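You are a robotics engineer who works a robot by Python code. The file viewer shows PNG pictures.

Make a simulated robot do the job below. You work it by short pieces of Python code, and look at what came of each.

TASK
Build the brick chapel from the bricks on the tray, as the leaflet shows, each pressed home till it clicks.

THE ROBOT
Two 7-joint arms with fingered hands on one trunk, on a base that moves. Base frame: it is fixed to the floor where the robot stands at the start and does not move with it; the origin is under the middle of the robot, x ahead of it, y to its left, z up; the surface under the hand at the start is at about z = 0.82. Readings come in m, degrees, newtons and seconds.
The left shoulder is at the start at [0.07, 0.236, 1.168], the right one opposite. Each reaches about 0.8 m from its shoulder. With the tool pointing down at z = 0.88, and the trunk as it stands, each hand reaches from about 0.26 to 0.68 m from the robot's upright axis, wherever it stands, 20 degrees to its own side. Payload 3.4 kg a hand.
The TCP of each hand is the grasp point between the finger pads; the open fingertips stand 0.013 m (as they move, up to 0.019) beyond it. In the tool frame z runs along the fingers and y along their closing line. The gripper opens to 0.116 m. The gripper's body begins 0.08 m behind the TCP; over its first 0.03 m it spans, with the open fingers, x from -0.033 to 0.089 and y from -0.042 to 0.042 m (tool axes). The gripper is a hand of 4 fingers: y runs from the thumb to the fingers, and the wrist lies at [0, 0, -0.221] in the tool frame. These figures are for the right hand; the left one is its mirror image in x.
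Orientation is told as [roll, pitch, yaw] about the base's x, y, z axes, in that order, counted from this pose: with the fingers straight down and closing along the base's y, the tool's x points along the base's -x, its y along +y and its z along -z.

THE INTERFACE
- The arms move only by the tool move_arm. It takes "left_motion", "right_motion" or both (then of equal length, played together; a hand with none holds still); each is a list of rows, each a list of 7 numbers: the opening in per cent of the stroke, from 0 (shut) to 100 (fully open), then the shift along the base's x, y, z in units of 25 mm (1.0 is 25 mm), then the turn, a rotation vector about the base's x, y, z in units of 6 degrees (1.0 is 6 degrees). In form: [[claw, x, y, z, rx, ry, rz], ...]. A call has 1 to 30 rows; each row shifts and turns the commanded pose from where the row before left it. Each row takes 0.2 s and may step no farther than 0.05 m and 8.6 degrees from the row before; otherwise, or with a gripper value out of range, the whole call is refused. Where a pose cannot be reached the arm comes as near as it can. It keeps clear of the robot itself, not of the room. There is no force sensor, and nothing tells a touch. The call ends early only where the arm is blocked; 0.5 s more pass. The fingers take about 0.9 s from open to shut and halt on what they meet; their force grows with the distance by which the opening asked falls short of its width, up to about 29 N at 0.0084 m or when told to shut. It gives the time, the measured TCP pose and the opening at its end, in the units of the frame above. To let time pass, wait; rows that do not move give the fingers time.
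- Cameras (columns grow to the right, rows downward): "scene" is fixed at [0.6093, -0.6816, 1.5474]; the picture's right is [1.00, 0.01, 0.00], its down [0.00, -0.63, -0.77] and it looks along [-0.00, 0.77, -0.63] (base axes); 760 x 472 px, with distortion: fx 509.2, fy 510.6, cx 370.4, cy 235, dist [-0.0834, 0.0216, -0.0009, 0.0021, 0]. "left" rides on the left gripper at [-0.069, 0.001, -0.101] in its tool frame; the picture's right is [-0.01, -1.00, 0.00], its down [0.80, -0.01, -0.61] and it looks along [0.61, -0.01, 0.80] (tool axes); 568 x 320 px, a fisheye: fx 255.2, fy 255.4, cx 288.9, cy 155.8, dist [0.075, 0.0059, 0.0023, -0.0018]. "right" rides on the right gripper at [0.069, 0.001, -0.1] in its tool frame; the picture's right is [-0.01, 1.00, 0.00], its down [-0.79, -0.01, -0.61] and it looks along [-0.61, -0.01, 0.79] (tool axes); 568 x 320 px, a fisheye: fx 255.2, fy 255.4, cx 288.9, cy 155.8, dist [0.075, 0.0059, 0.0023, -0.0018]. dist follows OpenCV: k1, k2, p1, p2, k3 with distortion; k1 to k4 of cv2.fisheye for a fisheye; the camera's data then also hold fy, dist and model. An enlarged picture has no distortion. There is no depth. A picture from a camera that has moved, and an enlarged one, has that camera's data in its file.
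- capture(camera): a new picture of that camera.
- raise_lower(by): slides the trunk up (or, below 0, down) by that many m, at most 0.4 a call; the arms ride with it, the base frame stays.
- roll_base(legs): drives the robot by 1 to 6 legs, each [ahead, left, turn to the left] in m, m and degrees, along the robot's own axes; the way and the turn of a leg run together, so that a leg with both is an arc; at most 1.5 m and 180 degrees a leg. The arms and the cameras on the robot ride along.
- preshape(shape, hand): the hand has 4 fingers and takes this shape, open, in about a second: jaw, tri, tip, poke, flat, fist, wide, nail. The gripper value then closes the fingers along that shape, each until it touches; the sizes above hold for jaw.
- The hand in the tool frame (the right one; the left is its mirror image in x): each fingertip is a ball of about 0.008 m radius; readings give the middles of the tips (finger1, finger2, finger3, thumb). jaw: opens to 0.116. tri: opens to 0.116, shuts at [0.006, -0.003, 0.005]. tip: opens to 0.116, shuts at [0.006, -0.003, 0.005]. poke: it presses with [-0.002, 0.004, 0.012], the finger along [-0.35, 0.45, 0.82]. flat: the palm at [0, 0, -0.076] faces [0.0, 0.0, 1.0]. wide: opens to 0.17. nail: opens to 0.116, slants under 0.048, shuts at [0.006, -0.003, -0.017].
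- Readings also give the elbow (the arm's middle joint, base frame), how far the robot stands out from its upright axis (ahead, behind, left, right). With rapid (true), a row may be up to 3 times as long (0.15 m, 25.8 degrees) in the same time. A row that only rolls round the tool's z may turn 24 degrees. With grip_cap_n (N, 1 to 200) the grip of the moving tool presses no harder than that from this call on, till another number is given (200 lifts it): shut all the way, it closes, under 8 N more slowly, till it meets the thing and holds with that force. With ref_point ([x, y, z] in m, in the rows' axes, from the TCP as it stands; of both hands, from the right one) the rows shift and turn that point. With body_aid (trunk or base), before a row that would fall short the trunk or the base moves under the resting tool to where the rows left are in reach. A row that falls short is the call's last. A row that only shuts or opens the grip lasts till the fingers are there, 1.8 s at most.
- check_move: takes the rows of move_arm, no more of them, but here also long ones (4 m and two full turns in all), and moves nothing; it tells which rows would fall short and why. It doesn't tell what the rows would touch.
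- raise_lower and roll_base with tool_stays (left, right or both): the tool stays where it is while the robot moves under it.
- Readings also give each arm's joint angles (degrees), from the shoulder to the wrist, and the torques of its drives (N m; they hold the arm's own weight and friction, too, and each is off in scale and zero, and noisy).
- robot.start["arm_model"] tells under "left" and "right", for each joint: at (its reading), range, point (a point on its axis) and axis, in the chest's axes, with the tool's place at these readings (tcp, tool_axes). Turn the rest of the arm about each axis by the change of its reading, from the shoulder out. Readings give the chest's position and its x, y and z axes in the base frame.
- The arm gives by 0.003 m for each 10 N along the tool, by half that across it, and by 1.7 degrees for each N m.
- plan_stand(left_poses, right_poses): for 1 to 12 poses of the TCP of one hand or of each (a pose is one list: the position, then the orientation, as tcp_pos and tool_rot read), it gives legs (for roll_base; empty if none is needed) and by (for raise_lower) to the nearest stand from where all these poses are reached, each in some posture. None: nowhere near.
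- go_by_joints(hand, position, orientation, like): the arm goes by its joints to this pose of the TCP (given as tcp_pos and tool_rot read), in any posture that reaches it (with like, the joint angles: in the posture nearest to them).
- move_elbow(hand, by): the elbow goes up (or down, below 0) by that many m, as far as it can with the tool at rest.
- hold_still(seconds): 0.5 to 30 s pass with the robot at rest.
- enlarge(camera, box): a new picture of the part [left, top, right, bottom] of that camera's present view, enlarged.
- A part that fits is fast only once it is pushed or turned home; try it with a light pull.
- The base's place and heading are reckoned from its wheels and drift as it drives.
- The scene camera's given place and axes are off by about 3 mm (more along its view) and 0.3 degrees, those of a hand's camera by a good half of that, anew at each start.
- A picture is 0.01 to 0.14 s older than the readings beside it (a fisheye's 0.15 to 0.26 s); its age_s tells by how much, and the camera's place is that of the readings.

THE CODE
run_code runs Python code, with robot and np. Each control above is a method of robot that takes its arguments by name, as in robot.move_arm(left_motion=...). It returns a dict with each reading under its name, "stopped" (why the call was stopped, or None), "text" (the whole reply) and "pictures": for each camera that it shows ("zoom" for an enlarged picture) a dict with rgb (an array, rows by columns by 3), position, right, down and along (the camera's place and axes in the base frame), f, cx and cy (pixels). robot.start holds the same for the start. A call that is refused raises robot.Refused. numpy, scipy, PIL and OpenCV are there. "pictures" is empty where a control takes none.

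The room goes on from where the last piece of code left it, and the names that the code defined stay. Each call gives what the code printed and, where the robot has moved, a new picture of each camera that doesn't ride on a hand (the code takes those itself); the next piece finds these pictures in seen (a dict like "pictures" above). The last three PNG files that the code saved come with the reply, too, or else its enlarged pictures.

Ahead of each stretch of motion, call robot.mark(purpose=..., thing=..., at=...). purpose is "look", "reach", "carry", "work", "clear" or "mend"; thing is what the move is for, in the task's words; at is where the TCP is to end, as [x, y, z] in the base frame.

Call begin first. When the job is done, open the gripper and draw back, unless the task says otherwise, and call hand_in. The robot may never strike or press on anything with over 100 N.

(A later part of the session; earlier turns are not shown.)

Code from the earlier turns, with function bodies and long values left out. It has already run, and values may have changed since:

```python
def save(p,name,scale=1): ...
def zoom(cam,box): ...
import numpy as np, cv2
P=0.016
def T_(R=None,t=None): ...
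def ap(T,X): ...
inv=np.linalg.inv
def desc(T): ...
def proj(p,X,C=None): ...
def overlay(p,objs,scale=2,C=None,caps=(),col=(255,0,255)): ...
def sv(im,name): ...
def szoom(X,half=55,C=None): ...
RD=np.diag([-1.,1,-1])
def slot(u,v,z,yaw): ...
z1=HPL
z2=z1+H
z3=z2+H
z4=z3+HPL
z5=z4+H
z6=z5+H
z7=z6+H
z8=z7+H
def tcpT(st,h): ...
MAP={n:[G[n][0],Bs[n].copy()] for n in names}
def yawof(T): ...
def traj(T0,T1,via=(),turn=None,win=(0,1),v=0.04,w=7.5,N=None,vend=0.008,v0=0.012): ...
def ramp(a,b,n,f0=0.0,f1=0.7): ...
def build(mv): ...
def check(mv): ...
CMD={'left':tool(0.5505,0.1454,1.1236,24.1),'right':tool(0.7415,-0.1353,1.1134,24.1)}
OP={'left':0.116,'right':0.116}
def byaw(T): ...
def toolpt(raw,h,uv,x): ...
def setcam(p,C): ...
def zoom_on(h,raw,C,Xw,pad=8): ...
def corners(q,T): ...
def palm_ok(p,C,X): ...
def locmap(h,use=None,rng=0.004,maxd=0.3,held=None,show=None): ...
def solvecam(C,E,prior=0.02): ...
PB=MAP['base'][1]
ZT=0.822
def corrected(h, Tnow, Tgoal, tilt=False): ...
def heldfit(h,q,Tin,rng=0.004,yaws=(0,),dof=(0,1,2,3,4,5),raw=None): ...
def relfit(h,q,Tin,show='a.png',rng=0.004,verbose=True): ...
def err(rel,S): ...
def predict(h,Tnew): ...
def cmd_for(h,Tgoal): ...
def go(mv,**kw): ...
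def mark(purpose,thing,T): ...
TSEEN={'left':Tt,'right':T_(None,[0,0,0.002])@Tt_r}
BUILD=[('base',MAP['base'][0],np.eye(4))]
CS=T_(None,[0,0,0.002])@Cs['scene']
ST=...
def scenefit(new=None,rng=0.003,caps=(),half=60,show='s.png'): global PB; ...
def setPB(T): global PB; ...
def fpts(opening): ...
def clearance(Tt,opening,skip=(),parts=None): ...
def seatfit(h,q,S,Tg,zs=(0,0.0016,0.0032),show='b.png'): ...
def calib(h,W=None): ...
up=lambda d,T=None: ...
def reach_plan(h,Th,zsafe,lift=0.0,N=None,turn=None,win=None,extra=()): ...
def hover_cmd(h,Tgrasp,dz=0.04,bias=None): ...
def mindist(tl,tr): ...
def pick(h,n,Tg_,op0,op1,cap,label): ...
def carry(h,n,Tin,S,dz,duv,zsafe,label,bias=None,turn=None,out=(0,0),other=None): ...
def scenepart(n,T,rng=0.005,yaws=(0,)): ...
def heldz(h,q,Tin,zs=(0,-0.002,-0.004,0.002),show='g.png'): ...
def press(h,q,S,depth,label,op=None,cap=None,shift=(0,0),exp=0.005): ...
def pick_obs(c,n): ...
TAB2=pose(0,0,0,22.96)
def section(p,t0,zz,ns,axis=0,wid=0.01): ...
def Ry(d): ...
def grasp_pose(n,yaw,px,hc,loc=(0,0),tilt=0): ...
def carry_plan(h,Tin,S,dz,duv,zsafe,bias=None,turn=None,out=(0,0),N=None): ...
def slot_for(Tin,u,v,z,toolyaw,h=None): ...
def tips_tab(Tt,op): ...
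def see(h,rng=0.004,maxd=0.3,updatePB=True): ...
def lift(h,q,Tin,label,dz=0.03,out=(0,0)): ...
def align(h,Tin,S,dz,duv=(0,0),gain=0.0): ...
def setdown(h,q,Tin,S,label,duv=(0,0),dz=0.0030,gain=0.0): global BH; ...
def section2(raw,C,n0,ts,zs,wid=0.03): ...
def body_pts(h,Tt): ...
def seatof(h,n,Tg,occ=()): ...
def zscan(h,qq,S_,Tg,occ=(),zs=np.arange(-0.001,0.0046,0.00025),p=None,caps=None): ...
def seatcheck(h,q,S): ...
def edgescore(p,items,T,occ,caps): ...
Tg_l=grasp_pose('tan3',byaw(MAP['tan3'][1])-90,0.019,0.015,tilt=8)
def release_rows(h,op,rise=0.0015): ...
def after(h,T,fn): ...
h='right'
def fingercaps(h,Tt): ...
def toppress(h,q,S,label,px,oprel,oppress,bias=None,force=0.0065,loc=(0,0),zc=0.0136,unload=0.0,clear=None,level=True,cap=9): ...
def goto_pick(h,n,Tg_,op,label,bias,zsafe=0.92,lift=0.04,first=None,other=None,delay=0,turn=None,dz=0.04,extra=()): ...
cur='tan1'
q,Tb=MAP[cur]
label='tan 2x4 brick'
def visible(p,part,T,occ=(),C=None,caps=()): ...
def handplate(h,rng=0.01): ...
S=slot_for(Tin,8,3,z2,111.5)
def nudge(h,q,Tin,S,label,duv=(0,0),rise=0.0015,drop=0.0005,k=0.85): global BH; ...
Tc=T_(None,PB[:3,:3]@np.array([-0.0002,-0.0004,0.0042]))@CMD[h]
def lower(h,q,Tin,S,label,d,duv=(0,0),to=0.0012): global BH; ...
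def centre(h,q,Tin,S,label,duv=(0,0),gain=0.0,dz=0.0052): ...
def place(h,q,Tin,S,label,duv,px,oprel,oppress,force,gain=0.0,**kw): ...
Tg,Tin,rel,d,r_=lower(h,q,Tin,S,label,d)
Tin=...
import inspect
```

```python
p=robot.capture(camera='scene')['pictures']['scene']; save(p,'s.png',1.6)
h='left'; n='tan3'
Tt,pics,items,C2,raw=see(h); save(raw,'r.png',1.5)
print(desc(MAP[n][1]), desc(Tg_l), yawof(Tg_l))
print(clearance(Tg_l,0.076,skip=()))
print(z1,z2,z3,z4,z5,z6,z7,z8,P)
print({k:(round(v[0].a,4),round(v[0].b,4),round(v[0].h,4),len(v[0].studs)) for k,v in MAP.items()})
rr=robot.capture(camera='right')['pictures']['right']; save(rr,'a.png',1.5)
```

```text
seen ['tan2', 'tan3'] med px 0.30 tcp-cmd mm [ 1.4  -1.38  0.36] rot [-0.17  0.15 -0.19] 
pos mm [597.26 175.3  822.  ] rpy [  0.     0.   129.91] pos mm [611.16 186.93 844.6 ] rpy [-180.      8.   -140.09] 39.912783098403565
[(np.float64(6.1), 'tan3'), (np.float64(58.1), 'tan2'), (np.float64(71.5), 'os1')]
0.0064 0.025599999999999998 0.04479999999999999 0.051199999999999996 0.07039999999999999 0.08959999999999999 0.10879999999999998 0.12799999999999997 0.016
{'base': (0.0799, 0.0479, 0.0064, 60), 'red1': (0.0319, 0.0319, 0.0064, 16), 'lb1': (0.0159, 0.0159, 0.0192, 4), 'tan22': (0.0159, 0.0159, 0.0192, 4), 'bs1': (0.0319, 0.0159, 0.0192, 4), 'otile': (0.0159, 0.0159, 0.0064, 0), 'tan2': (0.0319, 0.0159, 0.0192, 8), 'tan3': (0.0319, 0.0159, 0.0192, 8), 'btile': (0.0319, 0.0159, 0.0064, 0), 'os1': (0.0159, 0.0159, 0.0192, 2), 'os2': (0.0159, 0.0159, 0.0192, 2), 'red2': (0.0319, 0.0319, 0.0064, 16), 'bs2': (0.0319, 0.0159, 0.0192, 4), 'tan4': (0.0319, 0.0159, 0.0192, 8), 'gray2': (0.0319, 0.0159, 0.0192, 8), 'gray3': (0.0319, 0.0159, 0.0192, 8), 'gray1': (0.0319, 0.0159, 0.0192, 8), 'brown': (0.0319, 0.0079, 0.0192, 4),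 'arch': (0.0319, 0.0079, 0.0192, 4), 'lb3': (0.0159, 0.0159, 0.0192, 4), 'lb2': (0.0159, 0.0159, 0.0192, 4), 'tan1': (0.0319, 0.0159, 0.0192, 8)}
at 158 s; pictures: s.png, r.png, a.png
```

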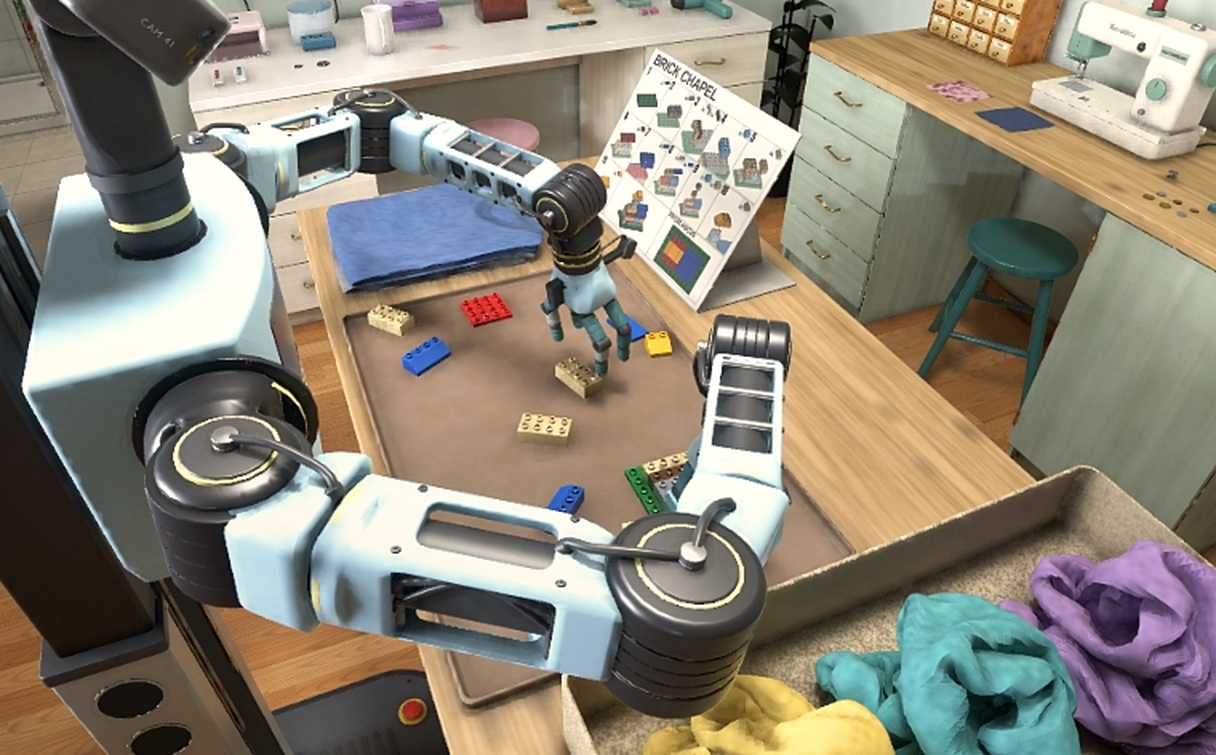

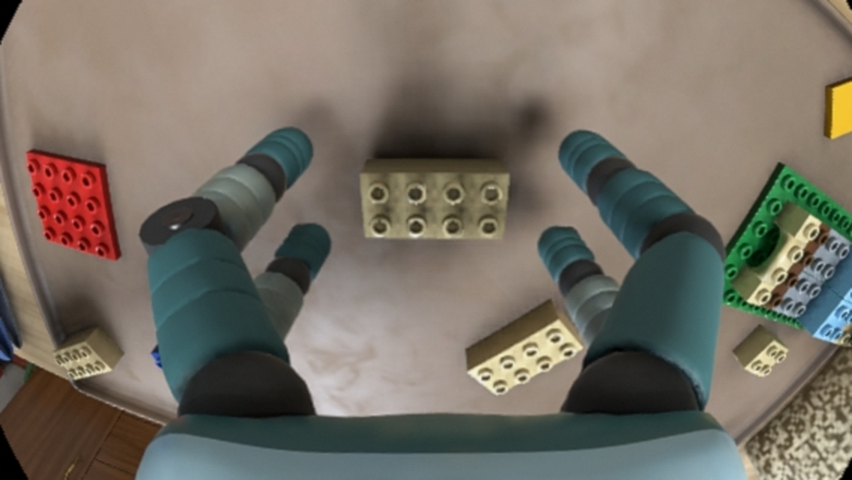

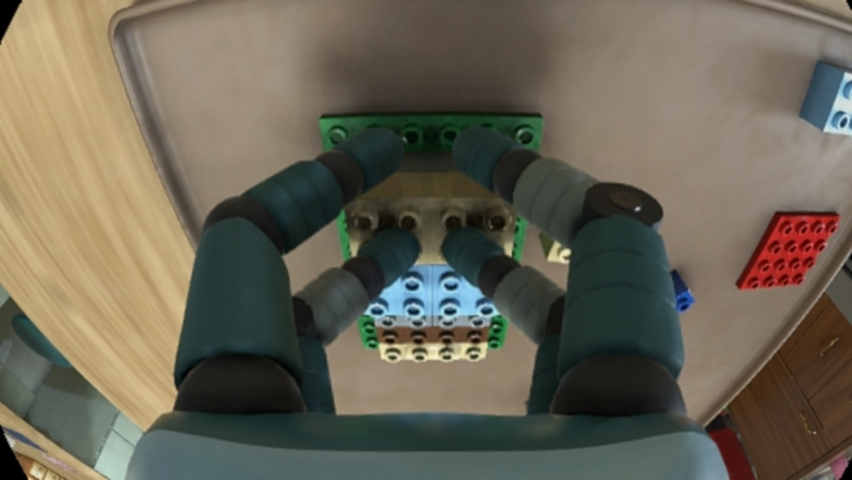

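```python
def liftoff(h,defl=0.007,up=0.022,dop=0.010):
    a=T_(None,[0,0,max(defl-0.001,0.001)])@CMD[h]; o=OP[h]
    tl=[a,T_(None,[0,0,0.003])@a,T_(None,[0,0,0.003+0.4*up])@a,T_(None,[0,0,0.003+up])@a]
    return tl,[o,o+dop*0.5,o+dop,o+dop]
def leave(h,Th,op,defl=0.007,up=0.022,dop=0.010,via=(),turn=None,win=(0.05,0.95),N=None):
    tl,ops=liftoff(h,defl,up,dop); a=tl[-1]
    tr=traj(a,Th,via=[a[:3,3]+[0,0,0.008]]+list(via),win=win,turn=turn,v0=0.018,N=N)
    return tl+tr,ops+ramp(ops[-1],op,len(tr),0.05,0.85)
def rel_tips(h):
    T=tcpT(ST,h); ft=ST[h+'_fingertips']
    ft=np.array(list(ft.values()) if isinstance(ft,dict) else ft); return np.round(ap(inv(T),ft)*1000,1)
print(ST['left_fingertips']); print(rel_tips('left')); print(rel_tips('right'))
Tg_r=grasp_pose('red1',byaw(MAP['red1'][1])+90,0,0.009); print(desc(Tg_r),yawof(Tg_r),clearance(Tg_r,0.078))
Th=hover_cmd('right',Tg_r,0.04,(-0.0013,-0.0015,0.0005))
tr,opr=leave('right',Th,0.078)
Tc=corrected('left',TSEEN['left'],Tg_l)
tl=traj(CMD['left'],Tc,via=[Tc[:3,3]+[0,0,0.026]],vend=0.005,v=0.016)
mv={'right':(tr,opr),'left':(tl+[Tc,Tc],[0.076]*(len(tl)+1)+[0.044])}
print(len(tr),len(tl),check(mv),mindist(mv['left'][0],tr))
for T,o in zip(tr,opr): print(np.round(T[:3,3],4),round(o,3),clearance(T,o)[:1])
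```

```text
[[-0.0196, 0.0475, 0.0054], [0.019, 0.0451, 0.006], [0.0196, -0.0462, 0.005], [-0.0196, -0.0466, 0.0051]]
[[686.3 297.6 793.5]
 [658.4 271.1 796.7]
 [716.  200.5 790.2]
 [746.1 225.3 785.9]]
[[-389.5  637.1  876.1]
 [-401.1  673.7  876.9]
 [-378.8  682.2  875.9]
 [-360.9  648.3  876.6]]
pos mm [ 500.2  -145.57  836.  ] rpy [180.     0.   -67.04] 112.96498414007448 [(np.float64(7.1), 'red1'), (np.float64(16.9), 'bs1'), (np.float64(65.7), 'lb1')]
13 3 every row is in reach (13 rows) 0.319
[ 0.7557 -0.1153  0.8796] 0.016 [(np.float64(-4.2), 'tan1')]
[ 0.7557 -0.1153  0.8826] 0.021 [(np.float64(-1.2), 'tan1')]
[ 0.7557 -0.1153  0.8914] 0.026 [(np.float64(7.6), 'tan1')]
[ 0.7557 -0.1153  0.9046] 0.026 [(np.float64(20.8), 'tan1')]
[ 0.7359 -0.1176  0.9082] 0.03 [(np.float64(24.4), 'tan1')]
[ 0.7018 -0.1214  0.9042] 0.037 [(np.float64(20.4), 'lb2')]
[ 0.665  -0.1256  0.8992] 0.044 [(np.float64(25.8), 'tan1')]
[ 0.6283 -0.1297  0.894 ] 0.052 [(np.float64(35.8), 'tan22')]
[ 0.5916 -0.1339  0.8886] 0.059 [(np.float64(38.9), 'tan22')]
[ 0.5575 -0.1377  0.8837] 0.066 [(np.float64(27.0), 'bs1')]
[ 0.5312 -0.1407  0.8798] 0.073 [(np.float64(25.0), 'bs1')]
[ 0.5125 -0.1428  0.8771] 0.078 [(np.float64(27.0), 'bs1')]
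[ 0.5015 -0.1441  0.8755] 0.078 [(np.float64(30.0), 'bs1')]
at 158 s; pictures: scene
```

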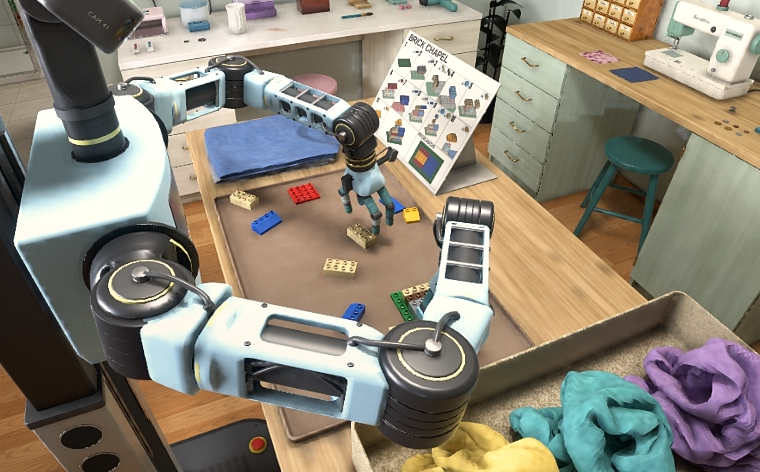

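```python
d=len(tr)-len(tl)
mv={'right':(tr+[tr[-1]]*2,opr+[opr[-1]]*2),'left':([CMD['left']]*d+tl+[Tc,Tc],[0.076]*(d+len(tl)+1)+[0.044])}
c=check(mv); assert c.startswith('every'),c
mark('reach','tan 2x4 brick',Tc); go(mv,grip_cap_n=6)
h='left'; cur='tan3'; q,Tb=MAP[cur]; label='tan 2x4 brick'
def inhand(h,q,Tg_,Tb):
    print(ST[h+'_fingertips'],ST[h+'_joint torques'])
    best=None
    for dz in (0.002,0.0,0.004):
        Tin,info,p=heldfit(h,q,inv(Tg_)@T_(None,[0,0,-dz])@Tb,rng=0.003)
        if best is None or info['inl']>best[1]['inl']: best=(Tin,info,p)
        if info['inl']>0.85: break
    Tin,info,p=best
    print('in hand',desc(inv(T_(RD))@Tin),info)
    sv(overlay(p,[(q,Tin)],1.4,caps=fingercaps(h,np.eye(4))),'g.png')
    return Tin,info
Tin,info=inhand(h,q,Tg_l,Tb)
Tp,i1=scenefit(rng=0.01)
```

```text
right t=163.2 rows 15 read-cmd mm [0.9 0.5 3.2] deg [-0.  -0.  -0.3] open 0.077 q [77.2, 38.7, -97.3, 141.4, -108.4, 88.4, 104.9]
left t=163.2 rows 15 read-cmd mm [-0.1 -2.   1.7] deg [-0.3  0.1 -0.3] open 0.0482 q [74.6, 44.7, -89.9, 102.7, -110.7, 79.9, -14.1]
[[-0.0195, 0.0306, 0.004], [0.0188, 0.0364, 0.005], [0.0195, -0.0374, 0.005], [-0.0192, -0.0301, 0.0042]] [11.83, 1.13, 5.64, 1.37, -0.13, -0.2, -0.1]
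in hand pos mm [-21.65   0.55 -19.64] rpy [ 7.32 -0.13 90.09] {'n': 497, 'med': 0.083, 'inl': 0.88}
plate moved pos mm [-0.66  0.12  0.  ] rpy [0.   0.   0.11] {'n': 2503, 'med': 0.132, 'inl': 0.65}
at 163 s; pictures: scene, g.png, s.png
```

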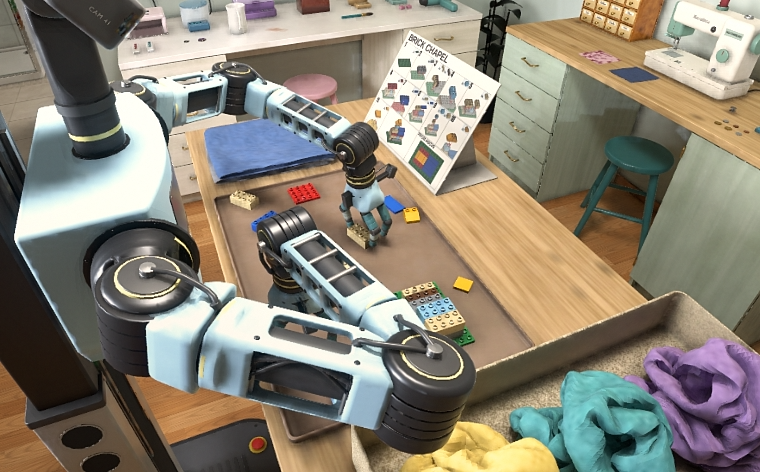

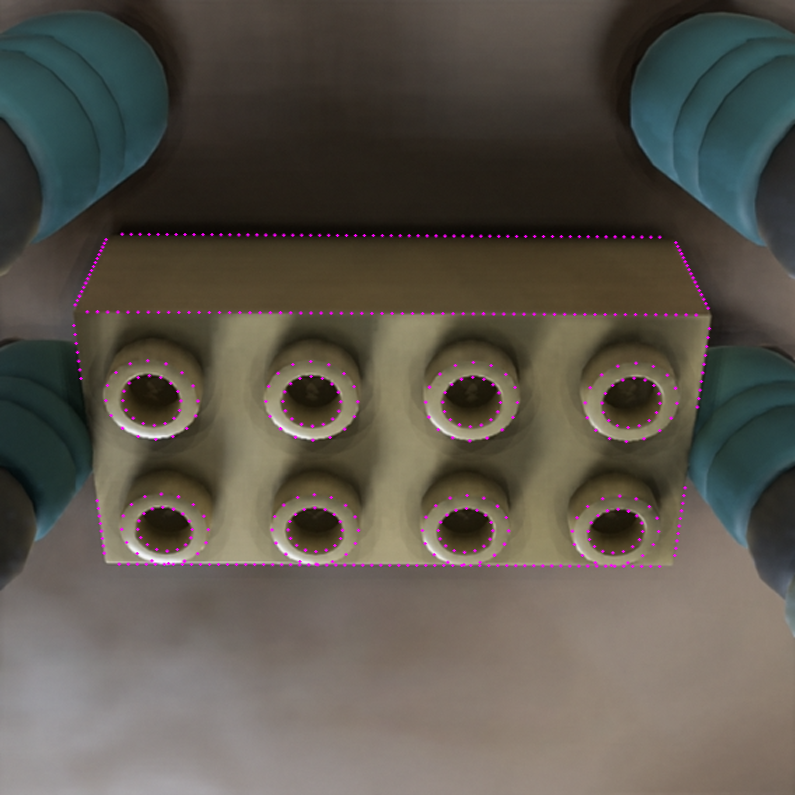

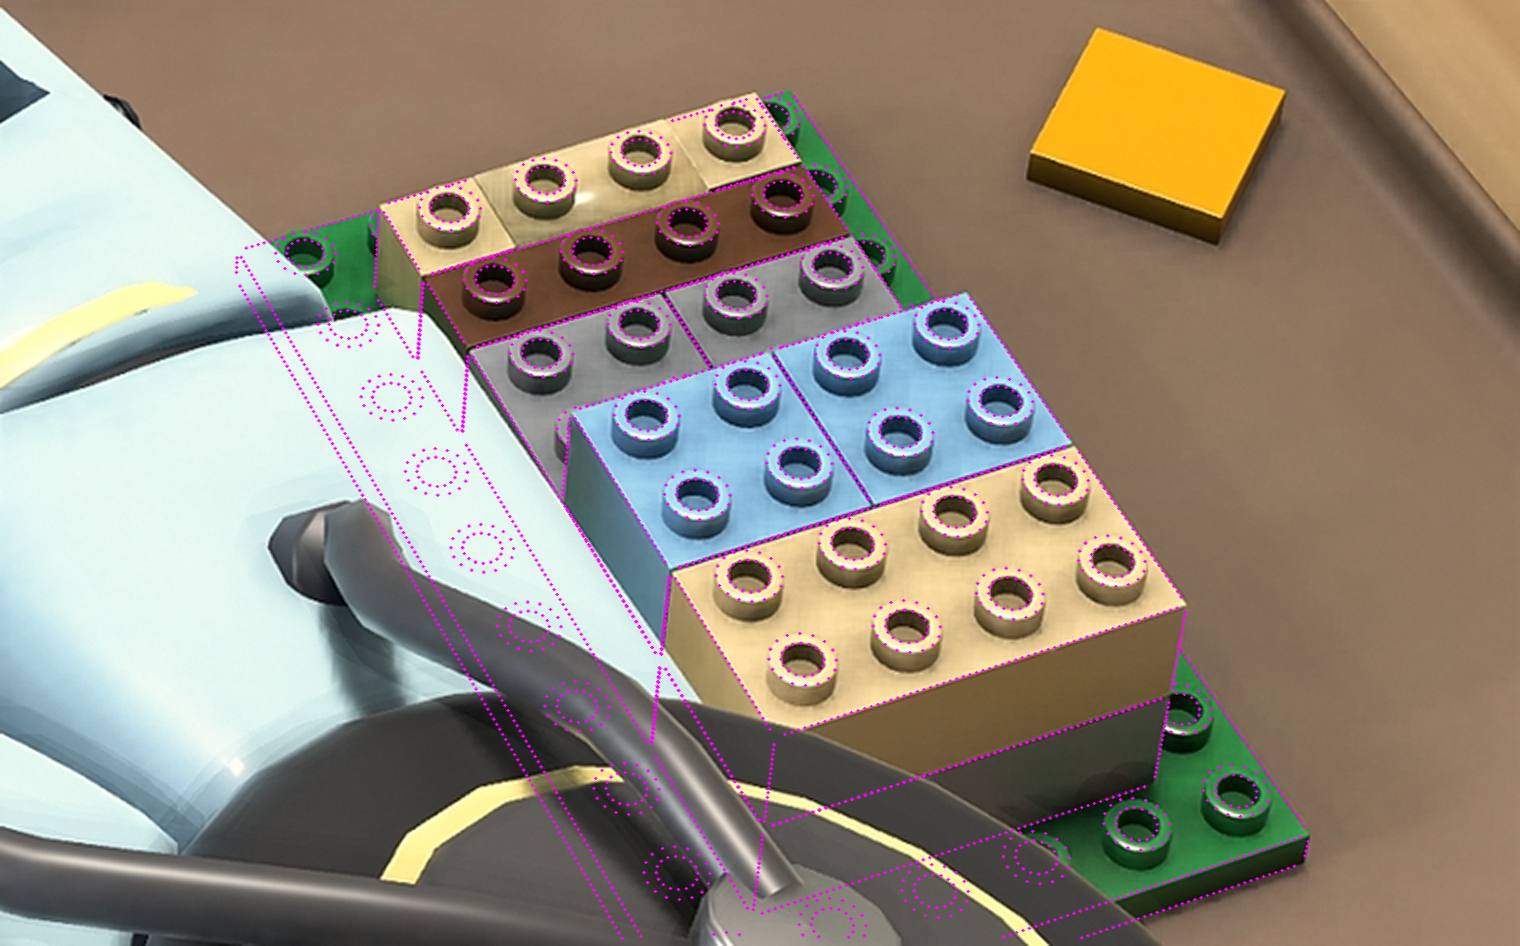

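```python
setPB(Tp)
S=slot_for(Tin,4,3,z2,111.5); print(desc(S))
tl,Tw=carry_plan(h,Tin,S,0.010,(-0.004,0),0.905,(0,-0.0025,0.0005),None,(0,0))
print(check({h:(tl,OP[h])}),mindist(tl,[CMD['right']]))
for T in tl: print(np.round(T[:3,3],4),round(yawof(T),1),round((T@Tin)[2,3]-ZT,4),clearance(T,0.046,skip=('tan3',))[:1])
```

```text
pos mm [-16.    0.   25.6] rpy [  0.   0. -90.]
every row is in reach (14 rows) 0.25
[0.6098 0.1883 0.8588] 40.1 0.0144 [(np.float64(65.5), 'tan2')]
[0.6098 0.1883 0.8824] 42.0 0.0379 [(np.float64(74.9), 'os1')]
[0.6172 0.1741 0.899 ] 47.8 0.0546 [(np.float64(77.2), 'tan2')]
[0.6292 0.1511 0.9026] 55.0 0.0582 [(np.float64(75.5), 'tan2')]
[0.6398 0.1308 0.9041] 62.2 0.0596 [(np.float64(64.8), 'tan2')]
[0.6497 0.1118 0.9047] 69.5 0.0603 [(np.float64(55.2), 'tan2')]
[0.6593 0.0934 0.905 ] 76.7 0.0605 [(np.float64(55.0), 'tan2')]
[0.6689 0.0749 0.905 ] 83.9 0.0605 [(np.float64(58.3), 'arch')]
[0.6789 0.0558 0.9048] 91.1 0.0604 [(np.float64(46.1), 'arch')]
[0.6897 0.035  0.9045] 98.3 0.06 [(np.float64(38.1), 'arch')]
[0.7023 0.011  0.9036] 105.4 0.0592 [(np.float64(36.4), 'arch')]
[ 0.7138 -0.011   0.9014] 110.5 0.0569 [(np.float64(27.6), 'lb3')]
[ 0.716  -0.0154  0.8881] 111.8 0.0436 [(np.float64(16.9), 'lb3')]
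[ 0.716  -0.0154  0.8796] 111.8 0.0351 [(np.float64(12.4), 'gray2')]
at 163 s; pictures: scene
```

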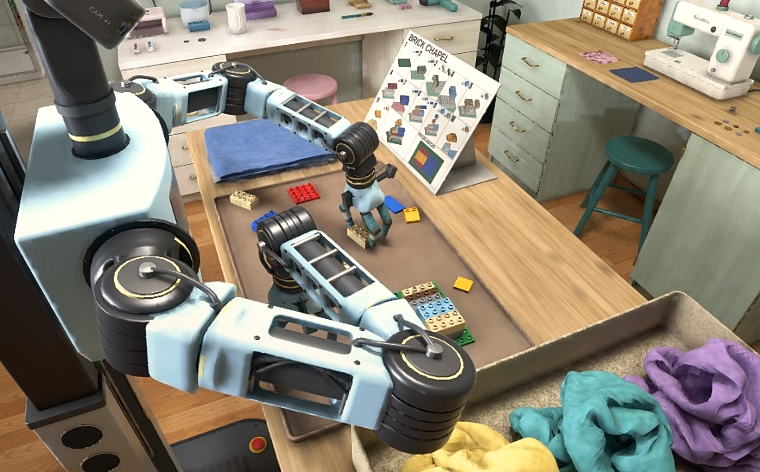

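```python
Tg,Tin,rel=carry(h,cur,Tin,S,0.010,(-0.004,0),0.900,label,bias=(0,-0.0025,0.0005))
```

```text
left t=167.2 rows 14 read-cmd mm [-1.2  0.7  1.7] deg [-0.1 -0.   0.1] open 0.0476 q [77.5, -7.2, -84.7, 55.9, -108.2, 95.4, 60.3]
build {'n': 2482, 'med': 0.067, 'inl': 0.87} tcp-cmd mm [ 0.79 -0.55  0.46] rot [ 0.01 -0.19  0.1 ]
held {'n': 497, 'med': 0.072, 'inl': 0.91} in hand pos mm [-21.5    0.4  -19.63] rpy [ 6.93 -0.52 89.91]
off slot (u,v,z) mm [-5.64  1.71 10.01] rot deg [-0.35  1.01 -0.03]
[14.0, -1.88, 4.42, 1.2, -0.08, 0.14, -0.15] [[-0.0195, 0.0306, 0.004], [0.0187, 0.0362, 0.0045], [0.0194, -0.0368, 0.0049], [-0.0192, -0.0301, 0.0042]]
at 167 s; pictures: scene, a.png
```

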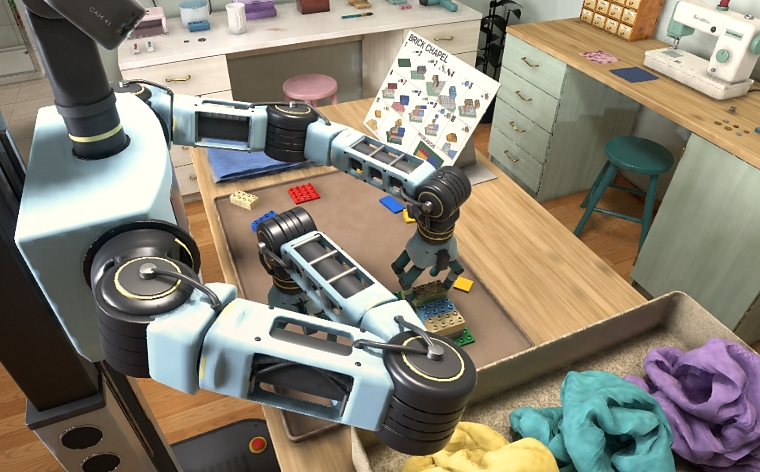

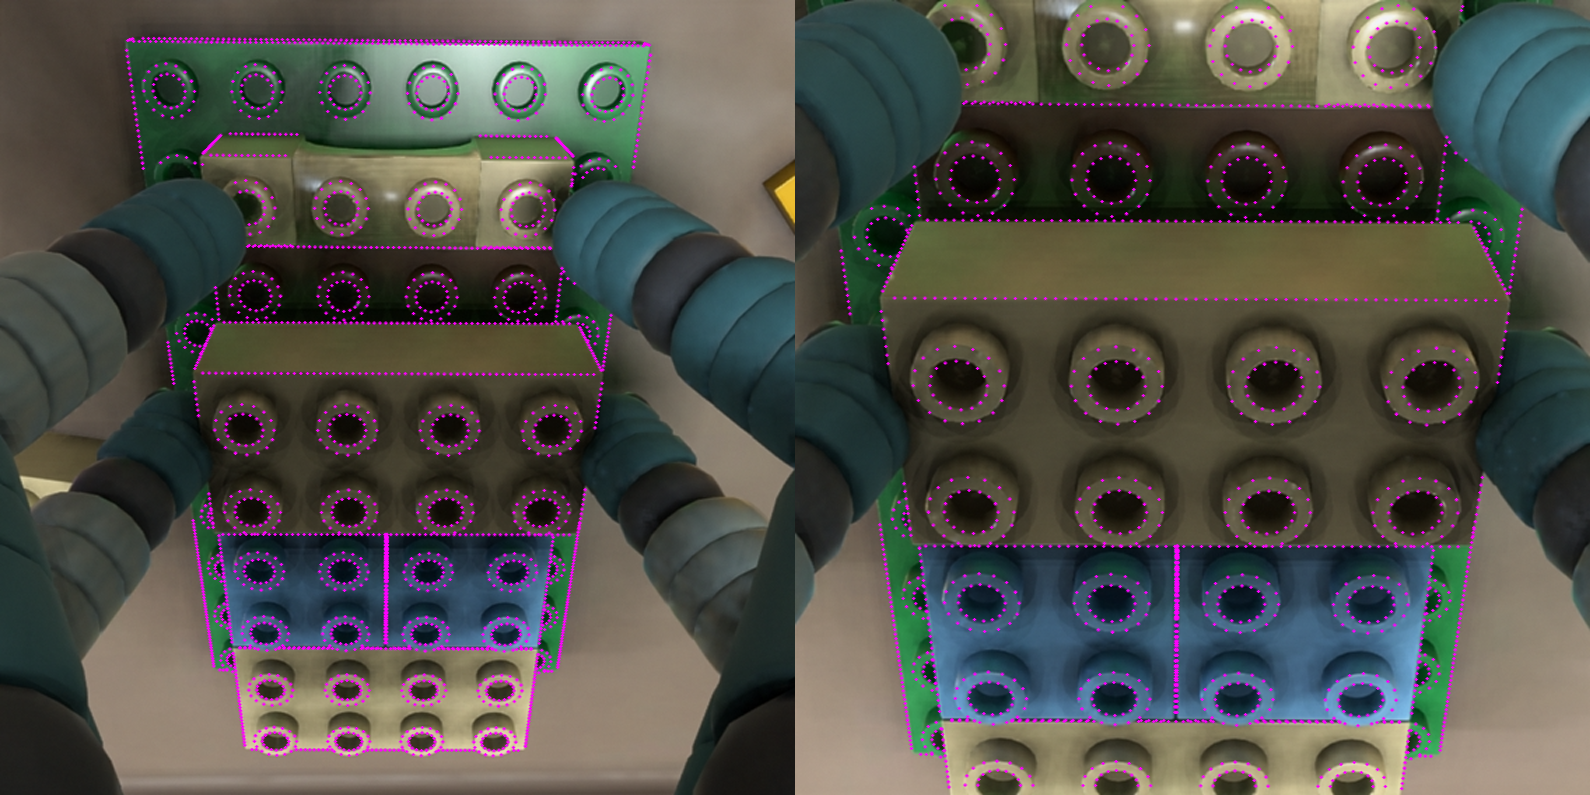

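```python
Tg,T,zz=place(h,q,Tin,S,label,(-0.0002,0),0.019,0.076,0.016,0.0065,gain=0.7)
```

```text
left t=168.0 rows 2 read-cmd mm [-0.9  1.2  2.1] deg [0.  0.2 0.1] open 0.0476 q [76.9, -7.6, -84.9, 55.8, -108.5, 94.6, 60.8]
build {'n': 2392, 'med': 0.074, 'inl': 0.85} tcp-cmd mm [ 0.05 -0.02  1.71] rot [ 0.24 -0.03  0.03]
held {'n': 499, 'med': 0.072, 'inl': 0.94} in hand pos mm [-21.53   0.38 -19.61] rpy [ 7.2  -0.46 89.96]
off slot (u,v,z) mm [-1.07 -0.53  6.38] rot deg [-0.1   0.3  -0.03]
left t=168.4 rows 1 read-cmd mm [-1.6  0.4  3.4] deg [0.  0.2 0.1] open 0.0476 q [76.9, -7.7, -84.8, 55.6, -108.5, 94.5, 60.7]
build {'n': 2375, 'med': 0.07, 'inl': 0.85} tcp-cmd mm [-0.31 -0.14  0.69] rot [ 0.09 -0.11  0.04]
held {'n': 488, 'med': 0.078, 'inl': 0.92} in hand pos mm [-21.51   0.4  -19.64] rpy [ 6.94 -0.53 89.87]
off slot (u,v,z) mm [-0.39 -0.5   5.38] rot deg [-0.16  0.39 -0.07]
left t=169.1 rows 2 read-cmd mm [-2.1  1.5  5. ] deg [-0.1 -0.1  0. ] open 0.0476 q [76.8, -8.0, -85.0, 55.0, -108.6, 94.1, 60.4]
build {'n': 2348, 'med': 0.067, 'inl': 0.85} tcp-cmd mm [-0.22 -0.29  3.33] rot [ 0.07 -0.2   0.06]
held {'n': 497, 'med': 0.076, 'inl': 0.93} in hand pos mm [-21.9    0.41 -19.35] rpy [ 9.26 -0.53 89.91]
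off slot (u,v,z) mm [ 0.34 -0.15  4.1 ] rot deg [-0.08 -1.97 -0.  ]
[10.51, -1.48, 3.49, 1.61, 0.1, -0.57, -0.1]
NOT IN THE STUDS
at 169 s; pictures: scene, a.png
```

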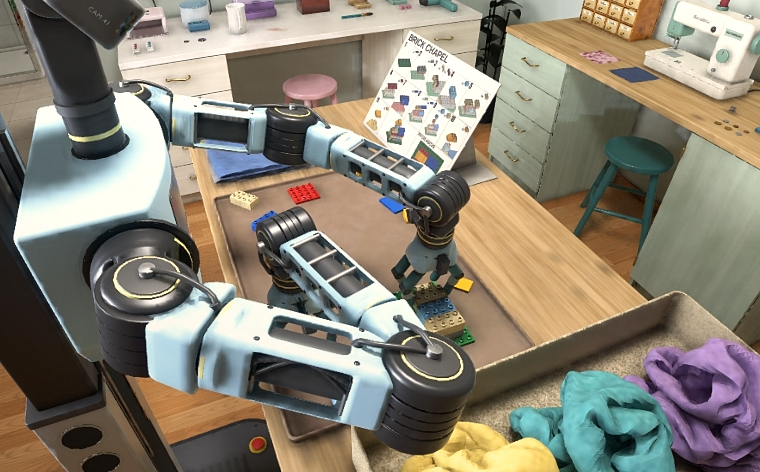

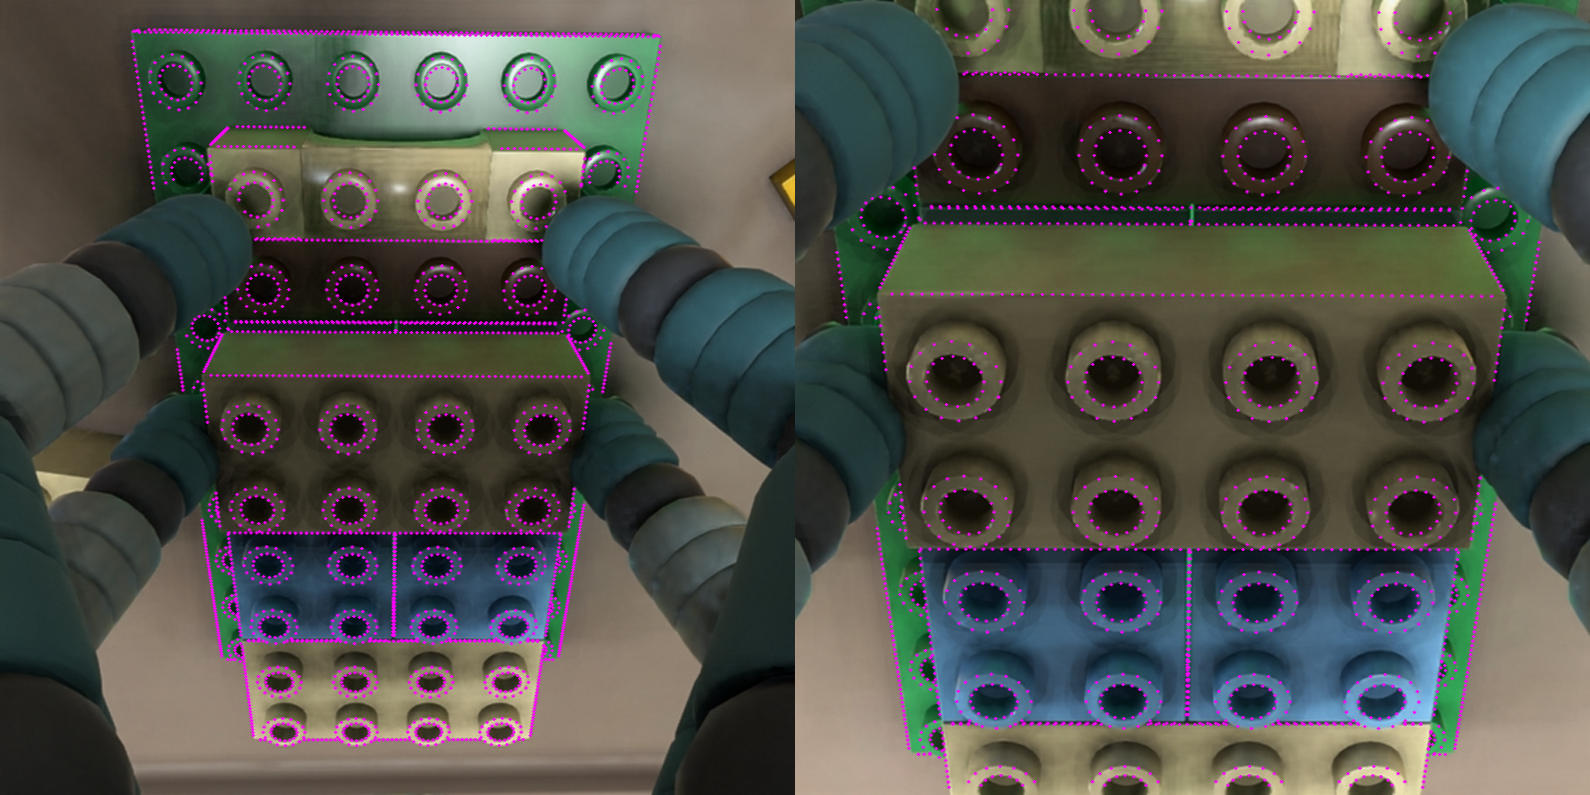

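```python
Tg,T,zz,_=toppress(h,q,S,label,0.019,0.076,0.016,force=0.0065,unload=0.002)
```

```text
left t=175.5 rows 12 read-cmd mm [-1.1  0.6  8.6] deg [-0.5 -0.4 -0.1] open 0.0166 q [75.4, -1.4, -81.7, 63.0, -107.0, 90.2, 61.0]
build {'n': 1787, 'med': 0.083, 'inl': 0.81} tcp-cmd mm [-0.27 -0.44  6.69] rot [-0.32 -0.62 -0.02]
height scan: best 0.25 mm score at 0/1/2/3/4: [3.02 2.3  1.63 1.84 1.7 ] n 219
in hand pos mm [-18.58   0.14 -32.22] rpy [-0.53 -0.45 90.03]
[5.07, -1.17, 0.16, 0.53, 0.26, -0.2, -0.16] [[-0.0186, 0.0145, 0.0062], [0.0191, 0.0123, 0.0024], [0.0203, -0.0121, 0.0035], [-0.0191, -0.0161, 0.0039]]
at 175 s; pictures: scene, b.png
```

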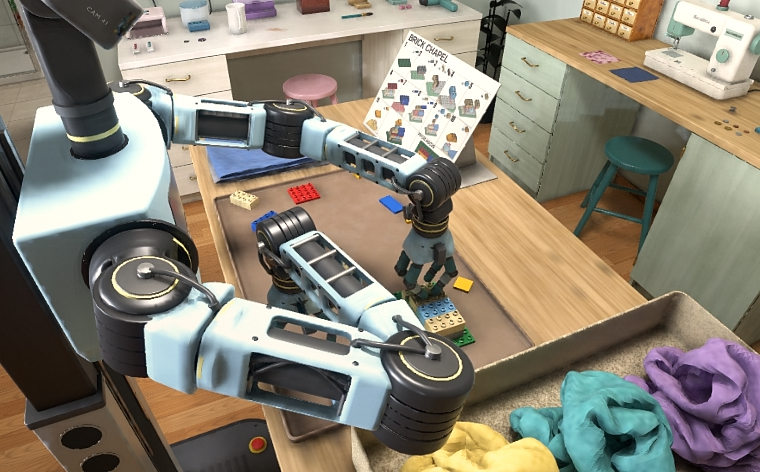

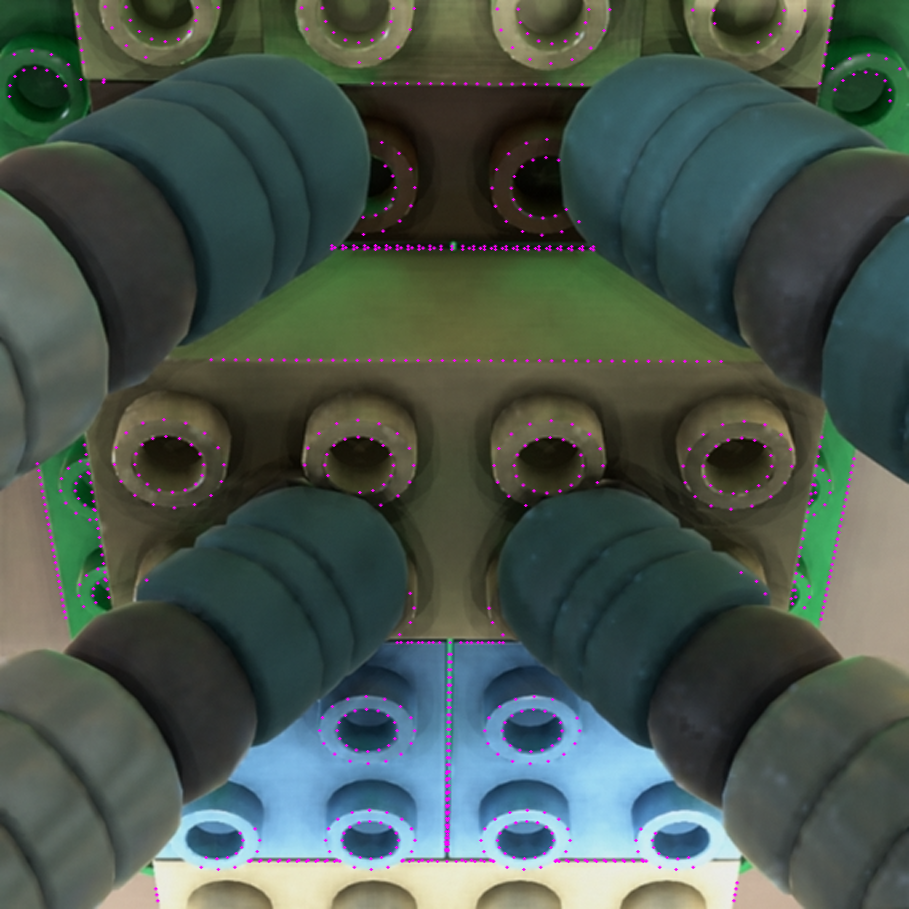

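```python
BUILD.append((cur,q,S)); setPB(PB)
print(desc(TAB2))
for n in ['tan4','red2','bs2','os2','tan2','btile','os1']:
    print(n,np.round(ap(inv(TAB2),MAP[n][1][:3,3])*1000,1))
p=szoom(np.array([0.40,0.31,0.822]),100,CS); setcam(p,CS)
im=overlay(p,[MAP[n] for n in ['tan4','red2','bs2']],2)
# grid lines of the table frame at rim height
for t_ in (0.18,0.20,0.22,0.24):
    X=ap(TAB2,np.array([[n_,t_,0] for n_ in np.arange(0.3,0.8,0.01)])); X[:,2]=0.830
    for u in proj(p,X)*2: cv2.circle(im,(int(u[0]),int(u[1])),2,(255,255,0) if t_==0.20 else (0,255,255),-1)
for n_ in (0.32,0.34,0.36):
    X=ap(TAB2,np.array([[n_,t_,0] for t_ in np.arange(-0.1,0.25,0.01)])); X[:,2]=0.830
    for u in proj(p,X)*2: cv2.circle(im,(int(u[0]),int(u[1])),2,(255,0,0) if n_==0.34 else (0,255,0),-1)
sv(im,'s.png')
```

```text
pos mm [0. 0. 0.] rpy [ 0.    0.   22.96]
tan4 [406.4 163.  822. ]
red2 [549.7 142.2 822. ]
bs2 [435.3  55.5 822. ]
os2 [714.1 174.1 822. ]
tan2 [ 538.6 -153.3  822. ]
btile [732.7  16.9 822. ]
os1 [752.2 -47.5 822. ]
at 175 s; pictures: s.png
```

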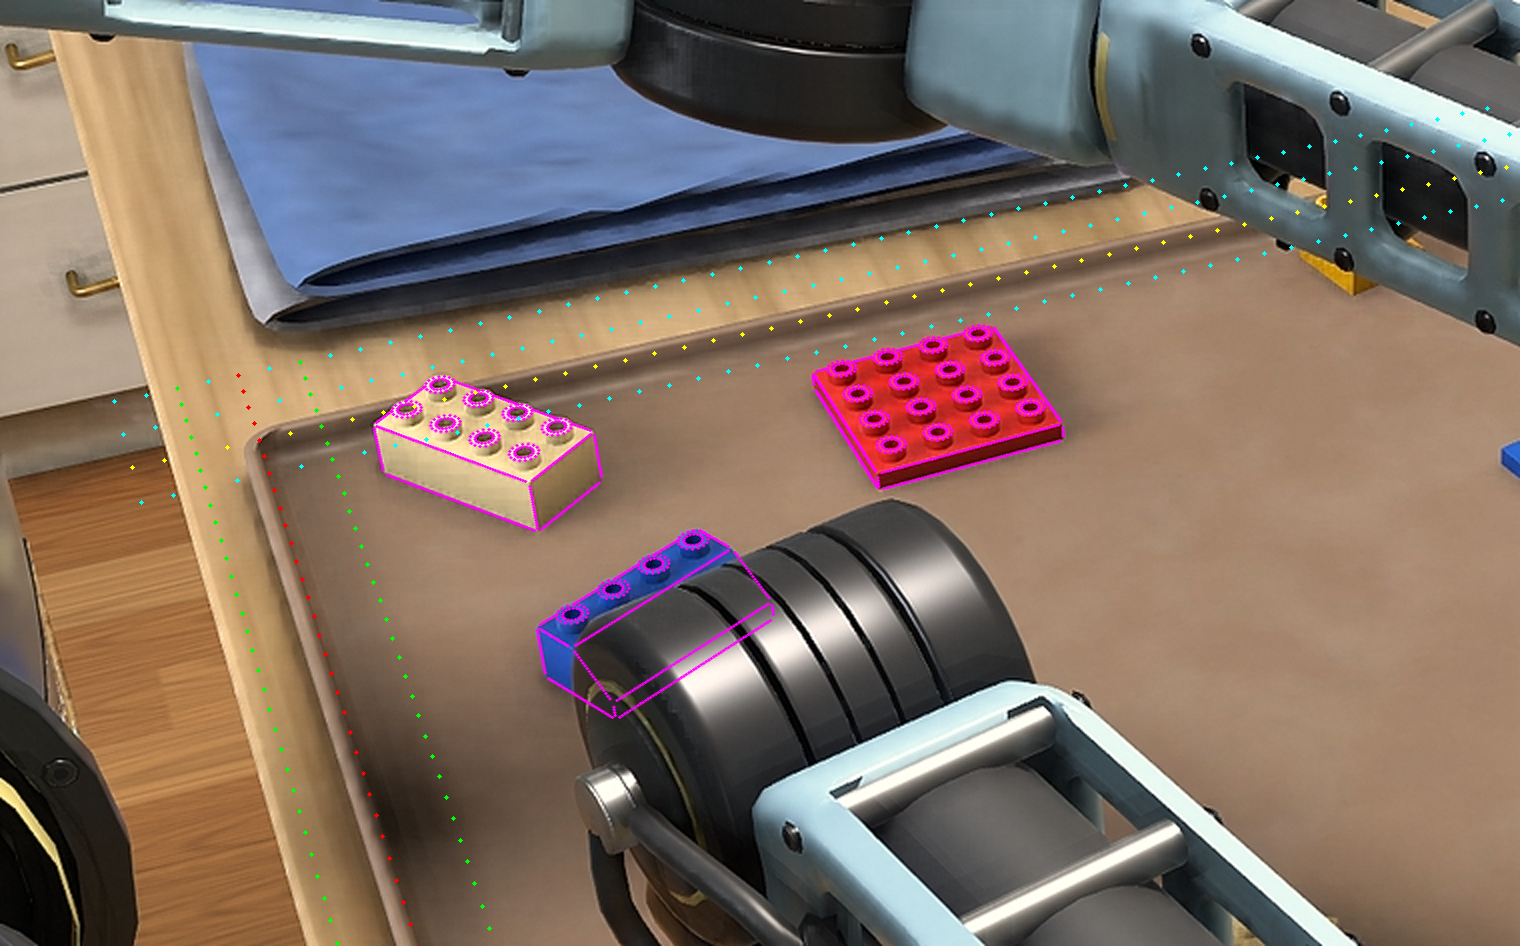

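```python
def to_pick(h,n,Tg_,op,label,bias,dz=0.04,other=None,look=True,run=True,**kw):
    Th=hover_cmd(h,Tg_,dz,bias); tr,opr=leave(h,Th,op,**kw)
    mv={h:(tr,opr)}
    if other: mv.update(other)
    oh='left' if h=='right' else 'right'
    print('rows',len(tr),'hands',mindist(tr,mv[oh][0] if oh in mv else [CMD[oh]]),'clear',[float(clearance(T,o)[0][0]) for T,o in zip(tr,opr)])
    c=check(mv); print(c)
    if not run: return mv
    assert c.startswith('every')
    mark('reach',label,Th); go(mv)
    if look:
        Tt,pics,items,C2,raw=see(h); save(raw,'r.png',1.5)
cur='tan2'; Tg_l=grasp_pose(cur,byaw(MAP[cur][1])+90,0.019,0.015,tilt=8); print(yawof(Tg_l),clearance(Tg_l,0.076))
mv=to_pick('left',cur,Tg_l,0.076,label,(0.0005,-0.001,0.0005),run=False)
```

```text
80.50285723029972 [(np.float64(6.1), 'tan2'), (np.float64(68.1), 'base'), (np.float64(79.5), 'bs1')]
rows 12 hands 0.223 clear [-4.6, -1.6, 7.2, 20.4, 24.3, 28.0, 36.7, 39.8, 32.7, 27.6, 25.2, 26.1]
every row is in reach (12 rows)
at 175 s; pictures: scene
```

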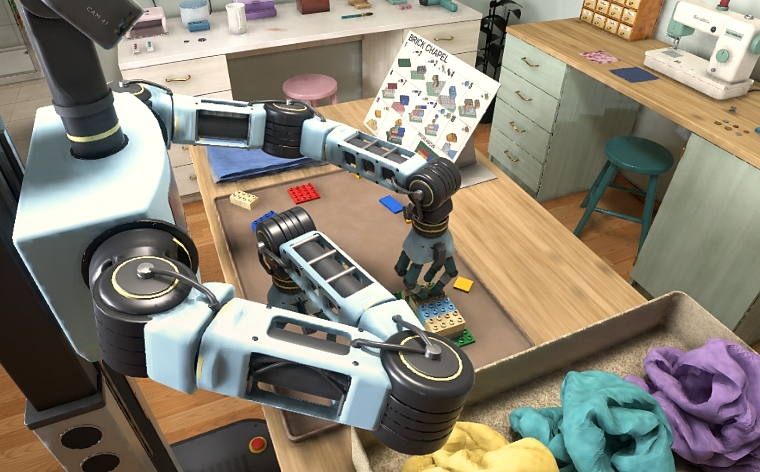

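```python
to_pick('left',cur,Tg_l,0.076,label,(0.0005,-0.001,0.0005))
print(desc(MAP[cur][1]))
```

```text
rows 12 hands 0.223 clear [-4.6, -1.6, 7.2, 20.4, 24.3, 28.0, 36.7, 39.8, 32.7, 27.6, 25.2, 26.1]
every row is in reach (12 rows)
left t=179.2 rows 12 read-cmd mm [-1.3 -0.2  1.9] deg [-0.3  0.4  0.1] open 0.0761 q [74.9, 36.0, -86.8, 116.5, -108.7, 96.1, 46.5]
seen ['bs1', 'tan2'] med px 0.39 tcp-cmd mm [-0.45  0.1   1.11] rot [-0.2   0.26  0.08] plate moved [ 0.76 -0.07  0.17]
pos mm [555.74  68.98 822.  ] rpy [ 0.   0.  -9.5]
at 179 s; pictures: scene, r.png
```

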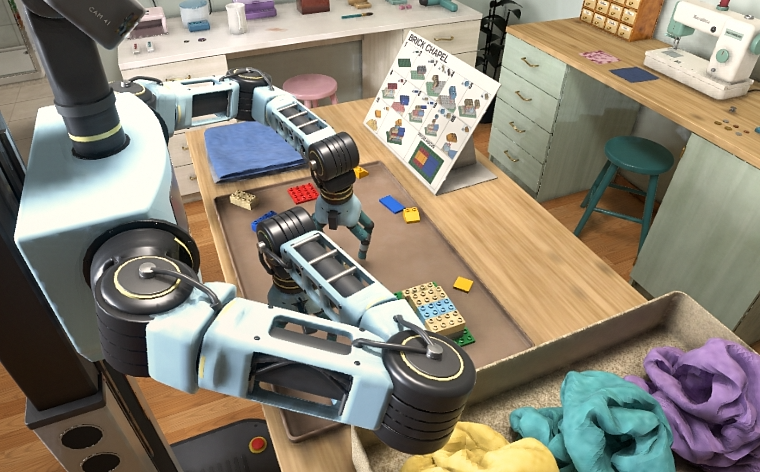

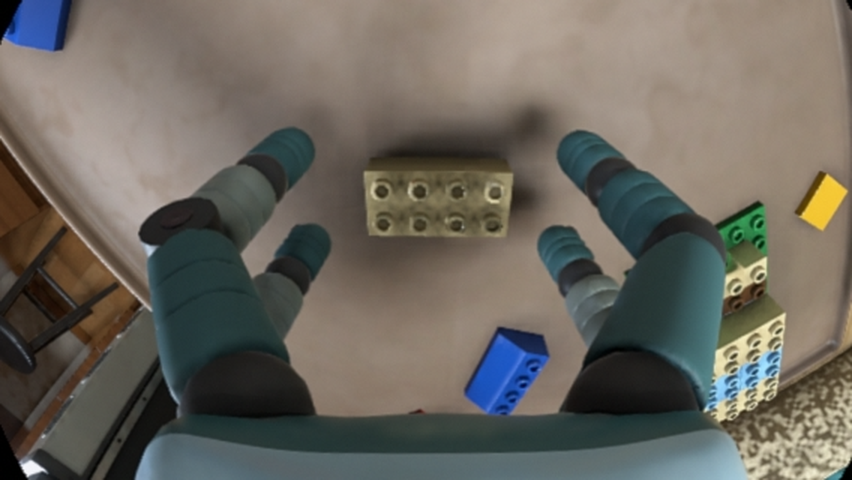

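```python
q=MAP[cur][0]
Tin,info=pick(h,cur,Tg_l,0.076,0.044,6,label)
S=slot_for(Tin,2,3,z2,111.5); print(desc(S))
def dry(h,Tin,S,dz,duv,zsafe,bias,turn=None,out=(0,0),skip=()):
    tl,Tw=carry_plan(h,Tin,S,dz,duv,zsafe,bias,turn,out); oh='left' if h=='right' else 'right'
    print(check({h:(tl,OP[h])}),mindist(tl,[CMD[oh]]))
    for T in tl: print(np.round(T[:3,3],4),round(yawof(T),1),round((T@Tin)[2,3]-ZT,4),[(float(a),b) for a,b in clearance(T,OP[h],skip=skip)[:1]])
dry(h,Tin,S,0.010,(-0.003,0),0.892,(0.0003,-0.0003,0.0007),skip=(cur,))
```

```text
left t=182.1 rows 6 read-cmd mm [ 0.5 -1.2  1.6] deg [-0.3 -0.  -0.3] open 0.0484 q [71.3, 35.0, -90.2, 113.9, -114.1, 91.7, 45.8]
[[-0.0197, 0.0287, 0.0041], [0.0181, 0.0376, 0.0053], [0.0195, -0.0382, 0.0038], [-0.0197, -0.0301, 0.005]] [10.66, -0.14, 5.28, 1.91, -0.12, 0.02, -0.11]
in hand pos mm [-20.     0.07 -19.37] rpy [-7.260e+00 -5.000e-02 -8.964e+01] {'n': 490, 'med': 0.085, 'inl': 0.87}
pos mm [-48.    0.   25.6] rpy [ 0.  0. 90.]
every row is in reach (9 rows) 0.231
[0.5592 0.0867 0.8568] 80.4 0.0129 [(80.1, 'base')]
[0.5596 0.0865 0.8817] 82.3 0.0377 [(87.3, 'bs1')]
[0.5875 0.0716 0.8903] 87.6 0.0463 [(73.5, 'base')]
[0.6174 0.0555 0.8919] 94.4 0.0479 [(55.8, 'arch')]
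[0.6463 0.04   0.892 ] 101.2 0.048 [(37.8, 'arch')]
[0.673  0.0256 0.8917] 106.9 0.0477 [(26.4, 'arch')]
[0.6931 0.0148 0.8909] 110.2 0.047 [(22.1, 'tan3')]
[0.7044 0.0088 0.8868] 111.7 0.0429 [(12.1, 'tan3')]
[0.7044 0.0088 0.8789] 111.7 0.0349 [(10.3, 'tan3')]
at 182 s; pictures: scene, g.png
```

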